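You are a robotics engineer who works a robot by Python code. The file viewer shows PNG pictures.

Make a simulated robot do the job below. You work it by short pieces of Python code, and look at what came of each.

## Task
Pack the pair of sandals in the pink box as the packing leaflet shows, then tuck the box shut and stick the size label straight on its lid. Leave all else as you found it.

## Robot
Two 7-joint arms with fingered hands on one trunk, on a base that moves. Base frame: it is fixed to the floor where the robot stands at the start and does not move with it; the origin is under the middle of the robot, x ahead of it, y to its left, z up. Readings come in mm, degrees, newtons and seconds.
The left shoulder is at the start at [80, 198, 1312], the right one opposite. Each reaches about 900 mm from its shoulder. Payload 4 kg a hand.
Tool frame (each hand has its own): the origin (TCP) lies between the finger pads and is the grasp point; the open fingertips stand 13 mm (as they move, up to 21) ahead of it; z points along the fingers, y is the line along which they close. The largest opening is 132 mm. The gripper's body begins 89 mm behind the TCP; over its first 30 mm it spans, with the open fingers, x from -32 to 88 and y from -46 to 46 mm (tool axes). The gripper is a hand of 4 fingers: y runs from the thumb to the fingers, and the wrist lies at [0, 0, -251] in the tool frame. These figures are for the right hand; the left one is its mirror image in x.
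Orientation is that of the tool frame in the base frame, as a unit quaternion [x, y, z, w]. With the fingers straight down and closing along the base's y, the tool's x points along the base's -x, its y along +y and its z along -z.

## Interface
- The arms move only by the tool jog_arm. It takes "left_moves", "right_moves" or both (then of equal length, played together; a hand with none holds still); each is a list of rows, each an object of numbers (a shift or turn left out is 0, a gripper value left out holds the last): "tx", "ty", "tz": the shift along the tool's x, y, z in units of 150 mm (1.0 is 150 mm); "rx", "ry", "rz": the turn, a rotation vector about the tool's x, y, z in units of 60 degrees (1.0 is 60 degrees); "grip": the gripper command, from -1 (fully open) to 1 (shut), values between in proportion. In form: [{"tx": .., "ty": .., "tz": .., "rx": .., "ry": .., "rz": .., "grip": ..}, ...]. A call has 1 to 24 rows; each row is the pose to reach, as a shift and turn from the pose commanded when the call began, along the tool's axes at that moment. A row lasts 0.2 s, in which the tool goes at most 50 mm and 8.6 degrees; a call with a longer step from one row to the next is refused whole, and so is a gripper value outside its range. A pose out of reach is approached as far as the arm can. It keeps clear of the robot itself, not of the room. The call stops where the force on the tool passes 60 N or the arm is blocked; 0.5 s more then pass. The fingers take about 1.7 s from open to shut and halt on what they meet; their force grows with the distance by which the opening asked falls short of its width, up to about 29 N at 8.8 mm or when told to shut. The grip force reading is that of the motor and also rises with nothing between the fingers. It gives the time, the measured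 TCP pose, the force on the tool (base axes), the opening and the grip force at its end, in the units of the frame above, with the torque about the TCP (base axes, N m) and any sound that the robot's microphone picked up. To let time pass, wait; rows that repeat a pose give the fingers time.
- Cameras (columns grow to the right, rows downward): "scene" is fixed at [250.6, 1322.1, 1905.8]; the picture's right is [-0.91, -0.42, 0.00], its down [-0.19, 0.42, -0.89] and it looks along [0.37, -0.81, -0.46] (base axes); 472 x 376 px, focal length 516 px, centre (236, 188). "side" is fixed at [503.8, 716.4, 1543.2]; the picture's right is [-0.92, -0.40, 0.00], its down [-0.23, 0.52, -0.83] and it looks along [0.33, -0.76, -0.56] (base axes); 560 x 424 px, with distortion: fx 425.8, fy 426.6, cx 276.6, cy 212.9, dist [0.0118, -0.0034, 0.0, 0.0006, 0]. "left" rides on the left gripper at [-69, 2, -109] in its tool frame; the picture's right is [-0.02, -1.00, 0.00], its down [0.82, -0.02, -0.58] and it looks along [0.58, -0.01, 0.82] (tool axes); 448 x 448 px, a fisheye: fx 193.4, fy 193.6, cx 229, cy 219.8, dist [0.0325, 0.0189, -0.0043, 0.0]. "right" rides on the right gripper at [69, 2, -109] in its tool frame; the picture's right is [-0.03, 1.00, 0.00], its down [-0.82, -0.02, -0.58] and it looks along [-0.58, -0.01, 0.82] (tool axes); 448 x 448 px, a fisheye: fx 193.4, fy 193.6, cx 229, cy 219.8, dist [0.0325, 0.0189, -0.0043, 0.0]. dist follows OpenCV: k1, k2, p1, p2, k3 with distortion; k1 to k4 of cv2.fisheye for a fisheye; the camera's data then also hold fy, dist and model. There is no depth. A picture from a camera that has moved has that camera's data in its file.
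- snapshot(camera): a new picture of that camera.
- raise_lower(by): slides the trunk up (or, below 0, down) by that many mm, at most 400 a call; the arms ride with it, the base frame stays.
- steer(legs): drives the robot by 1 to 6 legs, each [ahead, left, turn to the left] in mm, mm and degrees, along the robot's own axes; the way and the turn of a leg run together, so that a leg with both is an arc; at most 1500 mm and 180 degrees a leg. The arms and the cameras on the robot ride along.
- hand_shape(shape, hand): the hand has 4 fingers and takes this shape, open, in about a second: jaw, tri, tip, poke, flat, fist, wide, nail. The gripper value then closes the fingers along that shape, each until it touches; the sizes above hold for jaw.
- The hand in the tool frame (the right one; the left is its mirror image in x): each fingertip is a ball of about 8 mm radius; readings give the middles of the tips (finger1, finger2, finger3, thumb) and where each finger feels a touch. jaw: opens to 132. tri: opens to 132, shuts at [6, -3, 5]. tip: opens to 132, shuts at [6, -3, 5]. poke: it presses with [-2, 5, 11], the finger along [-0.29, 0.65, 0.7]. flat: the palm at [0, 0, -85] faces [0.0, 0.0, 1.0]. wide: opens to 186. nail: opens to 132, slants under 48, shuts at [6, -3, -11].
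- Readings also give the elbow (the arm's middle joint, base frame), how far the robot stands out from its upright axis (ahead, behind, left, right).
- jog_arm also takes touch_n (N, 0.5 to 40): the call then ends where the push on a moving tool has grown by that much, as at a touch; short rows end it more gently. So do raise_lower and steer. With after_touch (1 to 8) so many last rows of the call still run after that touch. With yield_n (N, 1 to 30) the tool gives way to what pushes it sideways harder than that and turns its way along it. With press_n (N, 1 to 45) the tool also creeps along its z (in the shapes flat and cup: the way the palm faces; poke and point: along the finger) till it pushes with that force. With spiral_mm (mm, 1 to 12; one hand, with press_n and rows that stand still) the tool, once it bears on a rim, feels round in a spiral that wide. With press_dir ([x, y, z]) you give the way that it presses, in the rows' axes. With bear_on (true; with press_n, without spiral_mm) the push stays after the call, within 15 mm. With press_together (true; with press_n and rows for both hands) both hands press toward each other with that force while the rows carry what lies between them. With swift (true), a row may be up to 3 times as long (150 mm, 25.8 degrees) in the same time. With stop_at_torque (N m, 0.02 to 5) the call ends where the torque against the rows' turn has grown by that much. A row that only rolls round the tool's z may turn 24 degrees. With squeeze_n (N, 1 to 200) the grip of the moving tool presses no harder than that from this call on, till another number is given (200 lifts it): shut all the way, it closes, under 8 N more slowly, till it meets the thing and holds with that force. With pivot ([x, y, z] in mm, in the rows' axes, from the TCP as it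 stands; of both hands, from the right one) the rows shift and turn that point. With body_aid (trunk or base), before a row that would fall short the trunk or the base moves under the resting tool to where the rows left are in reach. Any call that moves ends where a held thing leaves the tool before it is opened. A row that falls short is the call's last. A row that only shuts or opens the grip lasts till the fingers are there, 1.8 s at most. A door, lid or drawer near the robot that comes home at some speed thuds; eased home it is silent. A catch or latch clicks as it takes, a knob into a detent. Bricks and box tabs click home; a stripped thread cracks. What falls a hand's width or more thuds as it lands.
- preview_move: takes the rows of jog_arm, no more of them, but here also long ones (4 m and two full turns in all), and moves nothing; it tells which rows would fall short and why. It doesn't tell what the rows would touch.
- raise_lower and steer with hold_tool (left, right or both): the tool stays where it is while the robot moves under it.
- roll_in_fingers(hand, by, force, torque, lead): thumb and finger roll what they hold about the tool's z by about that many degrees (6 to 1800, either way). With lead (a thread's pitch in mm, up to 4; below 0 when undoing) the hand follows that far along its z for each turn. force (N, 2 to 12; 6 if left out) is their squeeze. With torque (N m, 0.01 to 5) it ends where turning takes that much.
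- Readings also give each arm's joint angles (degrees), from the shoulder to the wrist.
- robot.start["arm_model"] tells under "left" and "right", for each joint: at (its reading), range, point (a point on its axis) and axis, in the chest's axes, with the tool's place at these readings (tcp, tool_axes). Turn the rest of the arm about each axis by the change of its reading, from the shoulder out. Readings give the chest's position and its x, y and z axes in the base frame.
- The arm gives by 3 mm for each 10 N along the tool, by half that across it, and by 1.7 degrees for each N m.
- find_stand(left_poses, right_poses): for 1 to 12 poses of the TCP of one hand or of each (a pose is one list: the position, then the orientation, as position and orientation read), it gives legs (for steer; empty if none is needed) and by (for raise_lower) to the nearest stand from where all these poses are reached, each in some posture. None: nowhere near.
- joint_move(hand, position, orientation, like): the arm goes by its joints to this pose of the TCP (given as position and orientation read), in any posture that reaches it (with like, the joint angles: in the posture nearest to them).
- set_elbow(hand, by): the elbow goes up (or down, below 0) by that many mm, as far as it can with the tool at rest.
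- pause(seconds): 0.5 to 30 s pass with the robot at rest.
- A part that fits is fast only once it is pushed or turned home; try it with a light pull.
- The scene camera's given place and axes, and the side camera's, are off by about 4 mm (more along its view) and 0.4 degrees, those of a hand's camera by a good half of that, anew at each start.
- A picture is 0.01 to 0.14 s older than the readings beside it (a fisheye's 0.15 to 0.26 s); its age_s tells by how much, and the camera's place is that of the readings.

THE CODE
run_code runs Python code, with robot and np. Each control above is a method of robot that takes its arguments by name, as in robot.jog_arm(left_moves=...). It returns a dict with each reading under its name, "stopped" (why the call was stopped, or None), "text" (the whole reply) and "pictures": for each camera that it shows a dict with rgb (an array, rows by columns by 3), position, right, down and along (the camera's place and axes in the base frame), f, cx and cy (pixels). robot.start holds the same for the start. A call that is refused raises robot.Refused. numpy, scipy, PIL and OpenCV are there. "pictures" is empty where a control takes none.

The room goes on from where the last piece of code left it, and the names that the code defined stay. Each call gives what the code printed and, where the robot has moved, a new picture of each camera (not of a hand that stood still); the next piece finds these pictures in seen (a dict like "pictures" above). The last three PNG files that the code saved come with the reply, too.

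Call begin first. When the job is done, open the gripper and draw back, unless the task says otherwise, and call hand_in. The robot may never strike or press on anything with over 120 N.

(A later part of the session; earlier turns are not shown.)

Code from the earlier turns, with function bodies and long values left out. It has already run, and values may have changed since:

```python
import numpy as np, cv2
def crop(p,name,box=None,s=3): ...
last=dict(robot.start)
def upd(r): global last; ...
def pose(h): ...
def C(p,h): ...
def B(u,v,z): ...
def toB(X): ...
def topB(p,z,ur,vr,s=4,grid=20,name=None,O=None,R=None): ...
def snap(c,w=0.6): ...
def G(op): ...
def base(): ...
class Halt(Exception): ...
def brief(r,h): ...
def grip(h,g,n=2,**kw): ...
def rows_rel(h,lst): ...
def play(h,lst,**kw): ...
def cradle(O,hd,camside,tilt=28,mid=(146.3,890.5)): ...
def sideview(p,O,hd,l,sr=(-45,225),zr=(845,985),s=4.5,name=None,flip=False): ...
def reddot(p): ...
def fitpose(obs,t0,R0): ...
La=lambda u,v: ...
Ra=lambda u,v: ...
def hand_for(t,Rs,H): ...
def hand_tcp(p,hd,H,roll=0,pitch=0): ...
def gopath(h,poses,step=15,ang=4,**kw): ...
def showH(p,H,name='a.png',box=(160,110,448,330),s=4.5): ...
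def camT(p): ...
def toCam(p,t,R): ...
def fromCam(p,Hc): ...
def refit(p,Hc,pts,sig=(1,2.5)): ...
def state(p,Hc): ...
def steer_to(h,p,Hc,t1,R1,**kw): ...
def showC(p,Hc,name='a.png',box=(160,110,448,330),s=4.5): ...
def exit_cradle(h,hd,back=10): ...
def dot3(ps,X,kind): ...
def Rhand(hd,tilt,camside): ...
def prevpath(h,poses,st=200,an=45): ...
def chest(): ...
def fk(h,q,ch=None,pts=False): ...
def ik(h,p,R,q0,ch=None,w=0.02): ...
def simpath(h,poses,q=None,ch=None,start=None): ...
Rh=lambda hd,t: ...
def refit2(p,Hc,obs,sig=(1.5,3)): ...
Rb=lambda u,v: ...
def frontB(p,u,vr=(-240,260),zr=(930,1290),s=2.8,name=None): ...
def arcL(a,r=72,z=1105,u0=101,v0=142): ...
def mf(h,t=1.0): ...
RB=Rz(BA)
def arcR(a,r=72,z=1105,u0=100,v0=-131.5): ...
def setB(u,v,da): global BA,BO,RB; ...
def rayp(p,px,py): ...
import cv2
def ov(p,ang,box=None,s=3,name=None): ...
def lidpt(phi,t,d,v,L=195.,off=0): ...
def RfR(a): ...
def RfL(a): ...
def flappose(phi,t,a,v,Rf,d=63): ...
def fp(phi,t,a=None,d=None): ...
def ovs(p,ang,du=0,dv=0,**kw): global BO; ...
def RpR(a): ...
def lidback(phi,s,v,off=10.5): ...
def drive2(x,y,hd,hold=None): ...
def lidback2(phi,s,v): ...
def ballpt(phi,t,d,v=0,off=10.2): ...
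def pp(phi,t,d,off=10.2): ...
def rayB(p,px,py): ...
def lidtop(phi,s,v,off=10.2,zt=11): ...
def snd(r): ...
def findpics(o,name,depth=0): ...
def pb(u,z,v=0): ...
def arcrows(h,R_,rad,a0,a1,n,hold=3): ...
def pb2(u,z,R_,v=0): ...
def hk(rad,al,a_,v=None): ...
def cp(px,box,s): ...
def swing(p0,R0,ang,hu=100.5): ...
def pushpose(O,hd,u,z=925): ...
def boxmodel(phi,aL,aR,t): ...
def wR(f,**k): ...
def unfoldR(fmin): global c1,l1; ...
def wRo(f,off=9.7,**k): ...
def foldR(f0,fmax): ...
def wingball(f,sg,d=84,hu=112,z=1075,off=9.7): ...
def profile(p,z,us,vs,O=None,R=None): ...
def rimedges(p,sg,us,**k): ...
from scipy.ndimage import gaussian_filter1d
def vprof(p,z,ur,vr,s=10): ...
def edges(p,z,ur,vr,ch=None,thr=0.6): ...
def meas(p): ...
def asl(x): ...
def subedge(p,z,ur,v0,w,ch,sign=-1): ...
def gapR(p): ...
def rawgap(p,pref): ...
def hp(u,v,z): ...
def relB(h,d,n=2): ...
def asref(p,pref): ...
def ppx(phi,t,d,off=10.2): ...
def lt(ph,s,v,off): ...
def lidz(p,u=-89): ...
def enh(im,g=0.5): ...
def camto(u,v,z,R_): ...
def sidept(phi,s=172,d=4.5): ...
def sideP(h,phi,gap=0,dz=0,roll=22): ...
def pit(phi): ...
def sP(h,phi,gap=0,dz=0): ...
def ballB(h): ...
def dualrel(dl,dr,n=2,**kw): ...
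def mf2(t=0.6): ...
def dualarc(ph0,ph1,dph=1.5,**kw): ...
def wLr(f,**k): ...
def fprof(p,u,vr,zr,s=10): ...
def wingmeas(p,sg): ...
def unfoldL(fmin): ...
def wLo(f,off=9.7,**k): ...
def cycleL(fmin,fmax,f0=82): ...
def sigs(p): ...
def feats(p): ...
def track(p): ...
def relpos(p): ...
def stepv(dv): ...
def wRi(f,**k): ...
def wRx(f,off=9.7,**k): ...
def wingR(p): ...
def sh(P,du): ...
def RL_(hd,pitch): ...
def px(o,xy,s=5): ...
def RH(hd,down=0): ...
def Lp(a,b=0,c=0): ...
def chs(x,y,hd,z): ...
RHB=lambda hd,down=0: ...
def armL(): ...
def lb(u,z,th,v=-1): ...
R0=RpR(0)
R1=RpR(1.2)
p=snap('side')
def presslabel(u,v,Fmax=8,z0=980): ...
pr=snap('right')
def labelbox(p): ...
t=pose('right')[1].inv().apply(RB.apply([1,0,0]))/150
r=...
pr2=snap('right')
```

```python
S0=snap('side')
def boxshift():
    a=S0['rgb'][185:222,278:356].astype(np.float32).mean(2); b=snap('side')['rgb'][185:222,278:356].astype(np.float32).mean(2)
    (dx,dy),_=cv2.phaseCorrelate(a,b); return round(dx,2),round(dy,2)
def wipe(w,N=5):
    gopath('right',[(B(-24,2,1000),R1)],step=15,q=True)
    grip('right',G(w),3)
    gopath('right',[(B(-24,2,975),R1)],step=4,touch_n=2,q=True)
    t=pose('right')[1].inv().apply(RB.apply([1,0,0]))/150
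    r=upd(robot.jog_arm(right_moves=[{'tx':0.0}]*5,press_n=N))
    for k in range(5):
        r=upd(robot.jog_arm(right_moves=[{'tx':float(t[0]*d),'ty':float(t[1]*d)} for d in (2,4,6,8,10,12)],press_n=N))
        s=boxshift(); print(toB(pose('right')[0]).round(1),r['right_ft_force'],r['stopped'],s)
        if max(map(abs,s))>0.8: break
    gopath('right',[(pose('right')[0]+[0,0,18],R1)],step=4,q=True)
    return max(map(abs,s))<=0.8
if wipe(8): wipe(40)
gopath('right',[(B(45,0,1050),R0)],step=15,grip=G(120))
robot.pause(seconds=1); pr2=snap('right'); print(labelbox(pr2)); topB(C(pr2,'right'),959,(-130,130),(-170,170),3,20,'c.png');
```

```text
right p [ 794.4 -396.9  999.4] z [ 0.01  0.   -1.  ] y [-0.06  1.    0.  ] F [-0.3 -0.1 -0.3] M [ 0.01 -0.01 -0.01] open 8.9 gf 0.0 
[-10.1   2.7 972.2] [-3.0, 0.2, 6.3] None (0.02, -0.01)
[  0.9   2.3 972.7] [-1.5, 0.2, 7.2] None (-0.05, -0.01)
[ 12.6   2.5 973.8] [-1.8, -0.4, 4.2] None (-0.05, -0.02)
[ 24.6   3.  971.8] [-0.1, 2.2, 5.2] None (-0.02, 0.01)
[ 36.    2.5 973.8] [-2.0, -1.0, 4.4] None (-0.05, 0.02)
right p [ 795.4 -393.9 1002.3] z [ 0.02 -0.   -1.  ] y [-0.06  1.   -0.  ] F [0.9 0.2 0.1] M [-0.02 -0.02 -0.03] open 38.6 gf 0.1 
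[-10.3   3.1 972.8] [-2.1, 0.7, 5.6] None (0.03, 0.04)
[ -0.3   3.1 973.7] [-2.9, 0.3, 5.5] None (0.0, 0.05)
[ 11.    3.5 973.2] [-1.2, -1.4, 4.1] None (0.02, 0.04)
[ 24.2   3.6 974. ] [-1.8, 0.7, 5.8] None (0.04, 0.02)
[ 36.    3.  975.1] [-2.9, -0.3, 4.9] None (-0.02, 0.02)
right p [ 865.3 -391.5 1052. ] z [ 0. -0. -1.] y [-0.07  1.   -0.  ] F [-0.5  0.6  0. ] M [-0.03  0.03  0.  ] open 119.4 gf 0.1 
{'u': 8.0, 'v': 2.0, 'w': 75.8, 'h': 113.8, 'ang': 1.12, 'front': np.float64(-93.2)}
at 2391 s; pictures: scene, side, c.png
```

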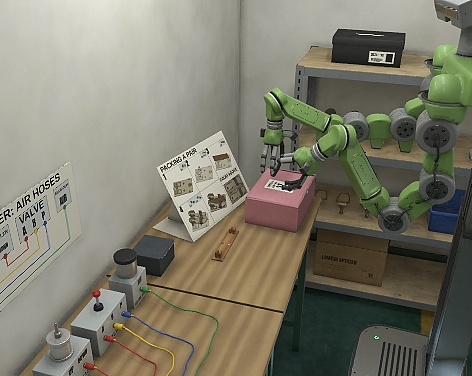

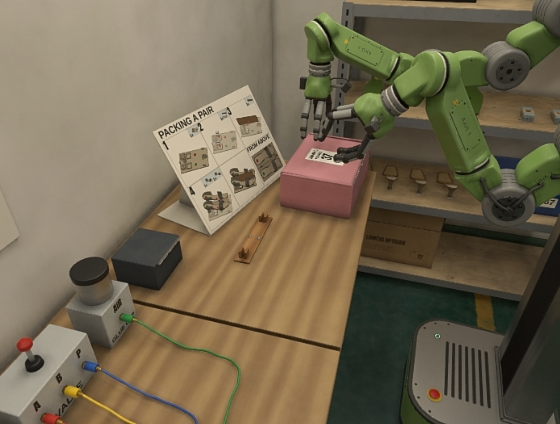

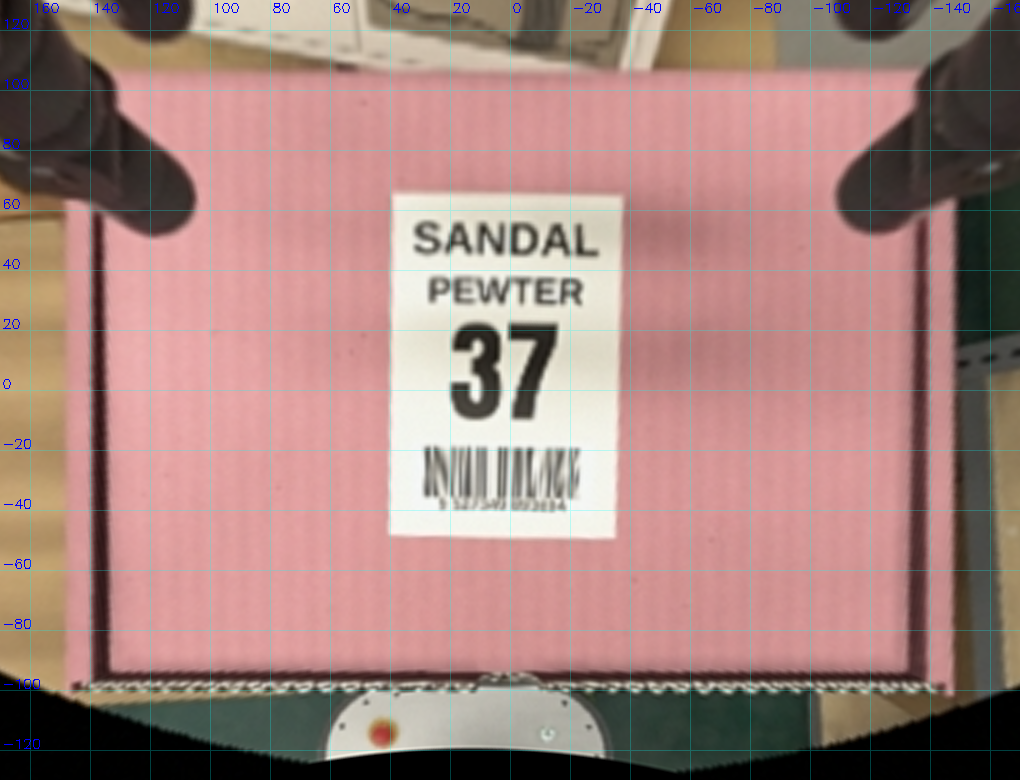

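```python
print([k for k in last if 'sound' in k.lower() or 'hear' in k.lower()])
try:
    gopath('right',[(B(-20,-60,1120),RpR(15)),(B(-120,-150,1130),RpR(35))],step=20,grip=-1)
except Halt as e: print(e)
grip('left',-1,4)
r=robot.steer(legs=[[-130,0,0]]); upd(r); print(r['stopped'],base(),pose('left')[0],pose('right')[0])
robot.pause(seconds=5)
p=snap('side'); crop(p,'a.png',(260,110,400,230),7)
pr=snap('right'); crop(np.ascontiguousarray(pr['rgb'][::-1,::-1]),'b.png',(60,200,260,400),5)
s0=robot.start['pictures']['side']['rgb']
crop(np.hstack([s0,p['rgb']]),'c.png',None,1.6)
```

```text
[]
right p [ 710.3 -556.4 1128.3] z [ 0.57  0.05 -0.82] y [-0.07  1.    0.01] F [-0.3  0.1 -0.3] M [ 0.03  0.   -0.03] open 131.8 gf 0.0 
left p [ 742.2 -140.6 1130.1] z [ 0.73  0.05 -0.68] y [-0.68 -0.05 -0.73] F [-0.2 -0.3  0.8] M [0.   0.01 0.02] open 130.9 gf 0.0 
None [  93.7 -388.7    4. ] [ 611.1 -149.7 1127.9] [ 578.8 -565.3 1129.6]
at 2405 s; pictures: scene, right, left, side, a.png, b.png, c.png
```

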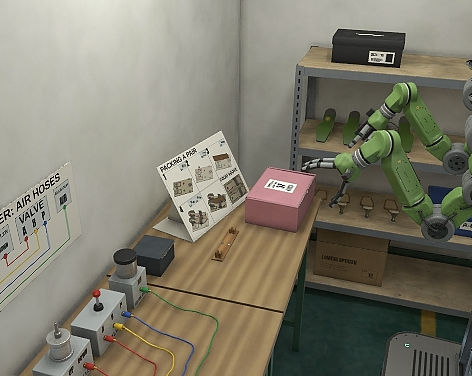

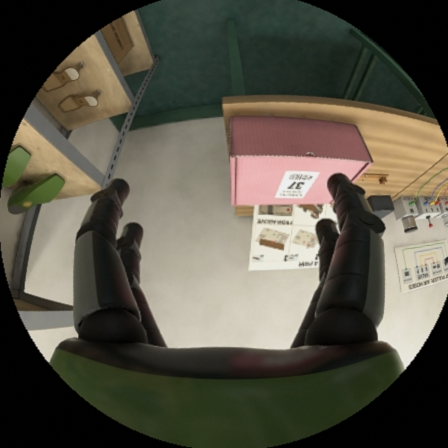

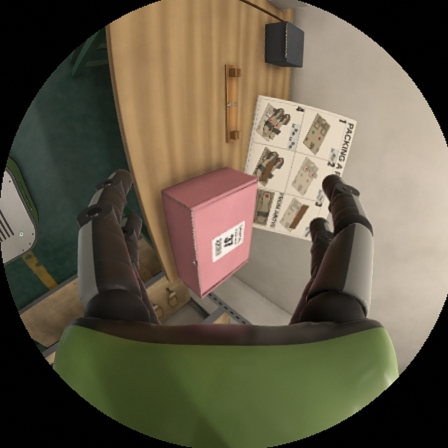

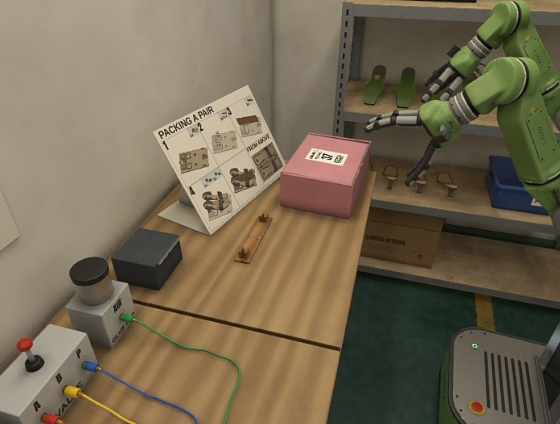

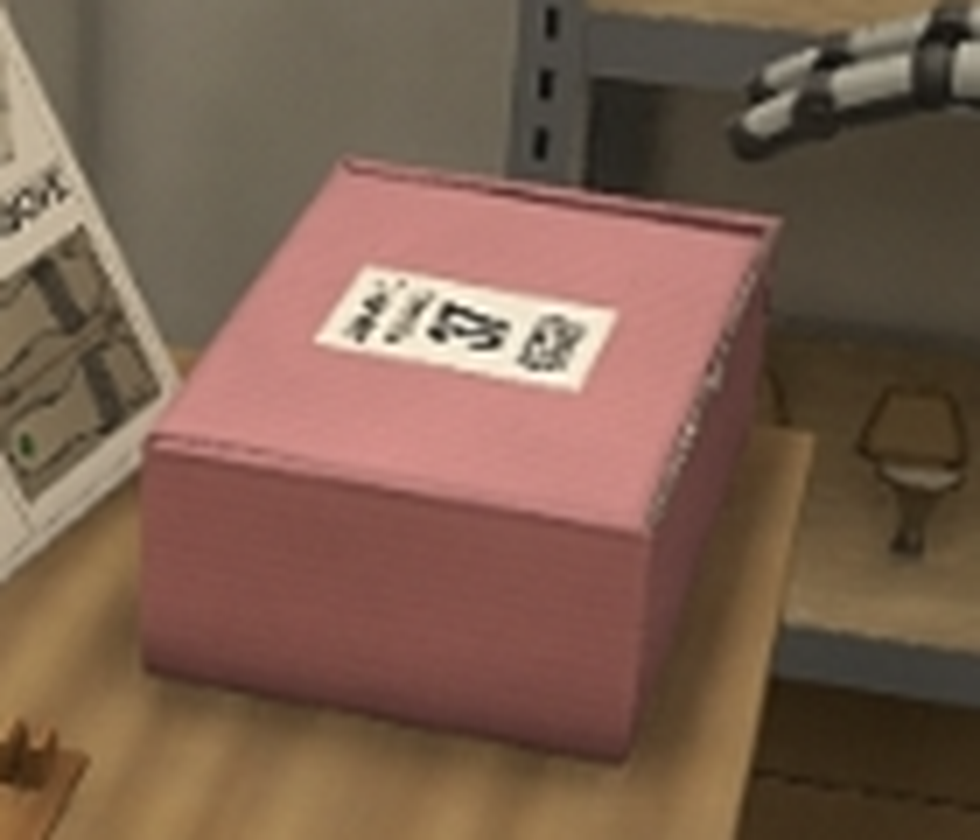

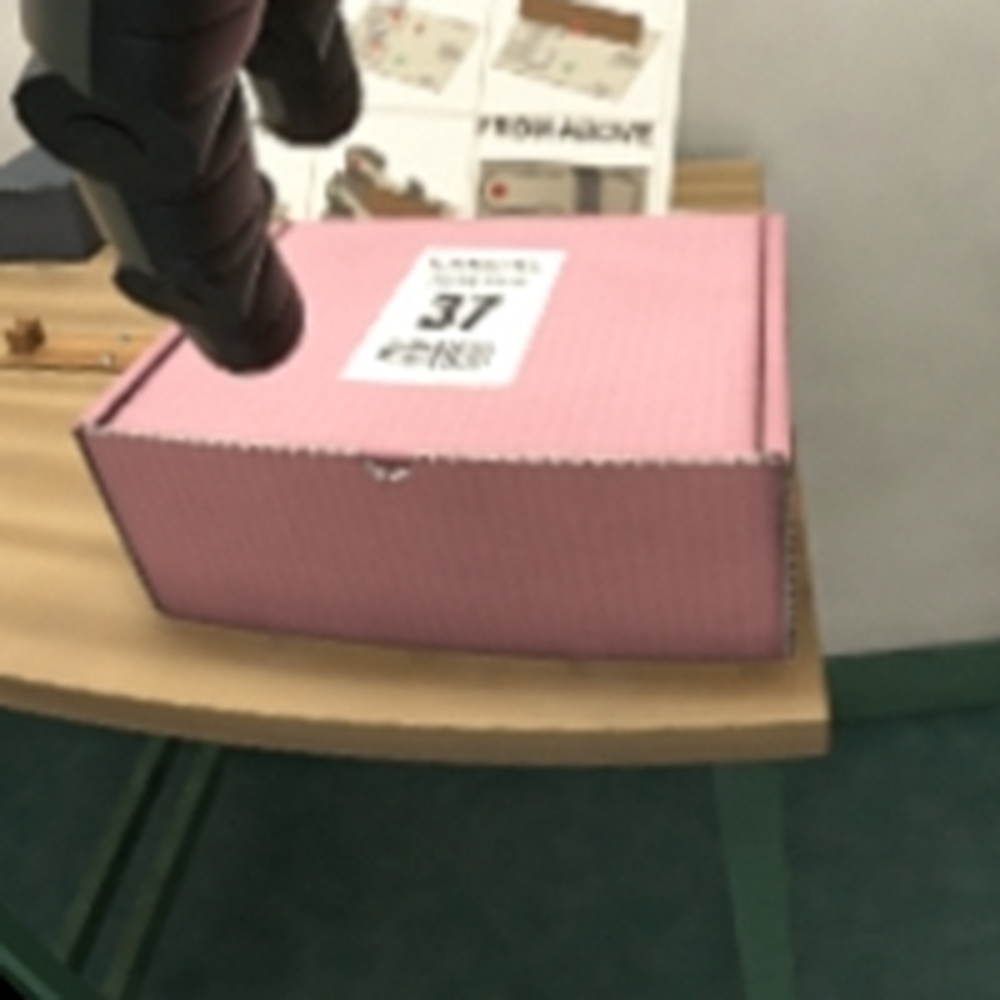

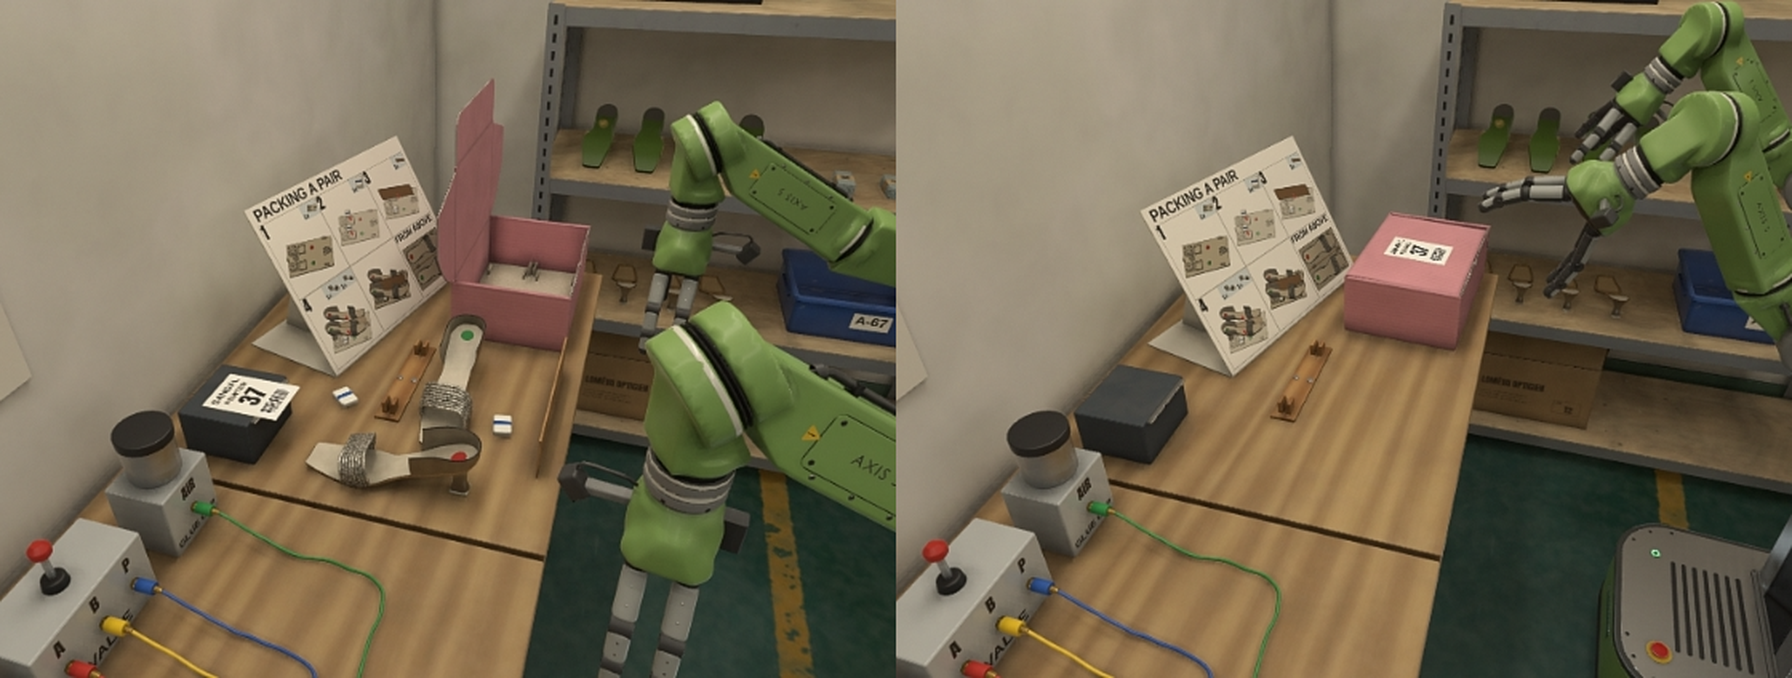

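Request:
hand_in()

```text
Handed in.
```

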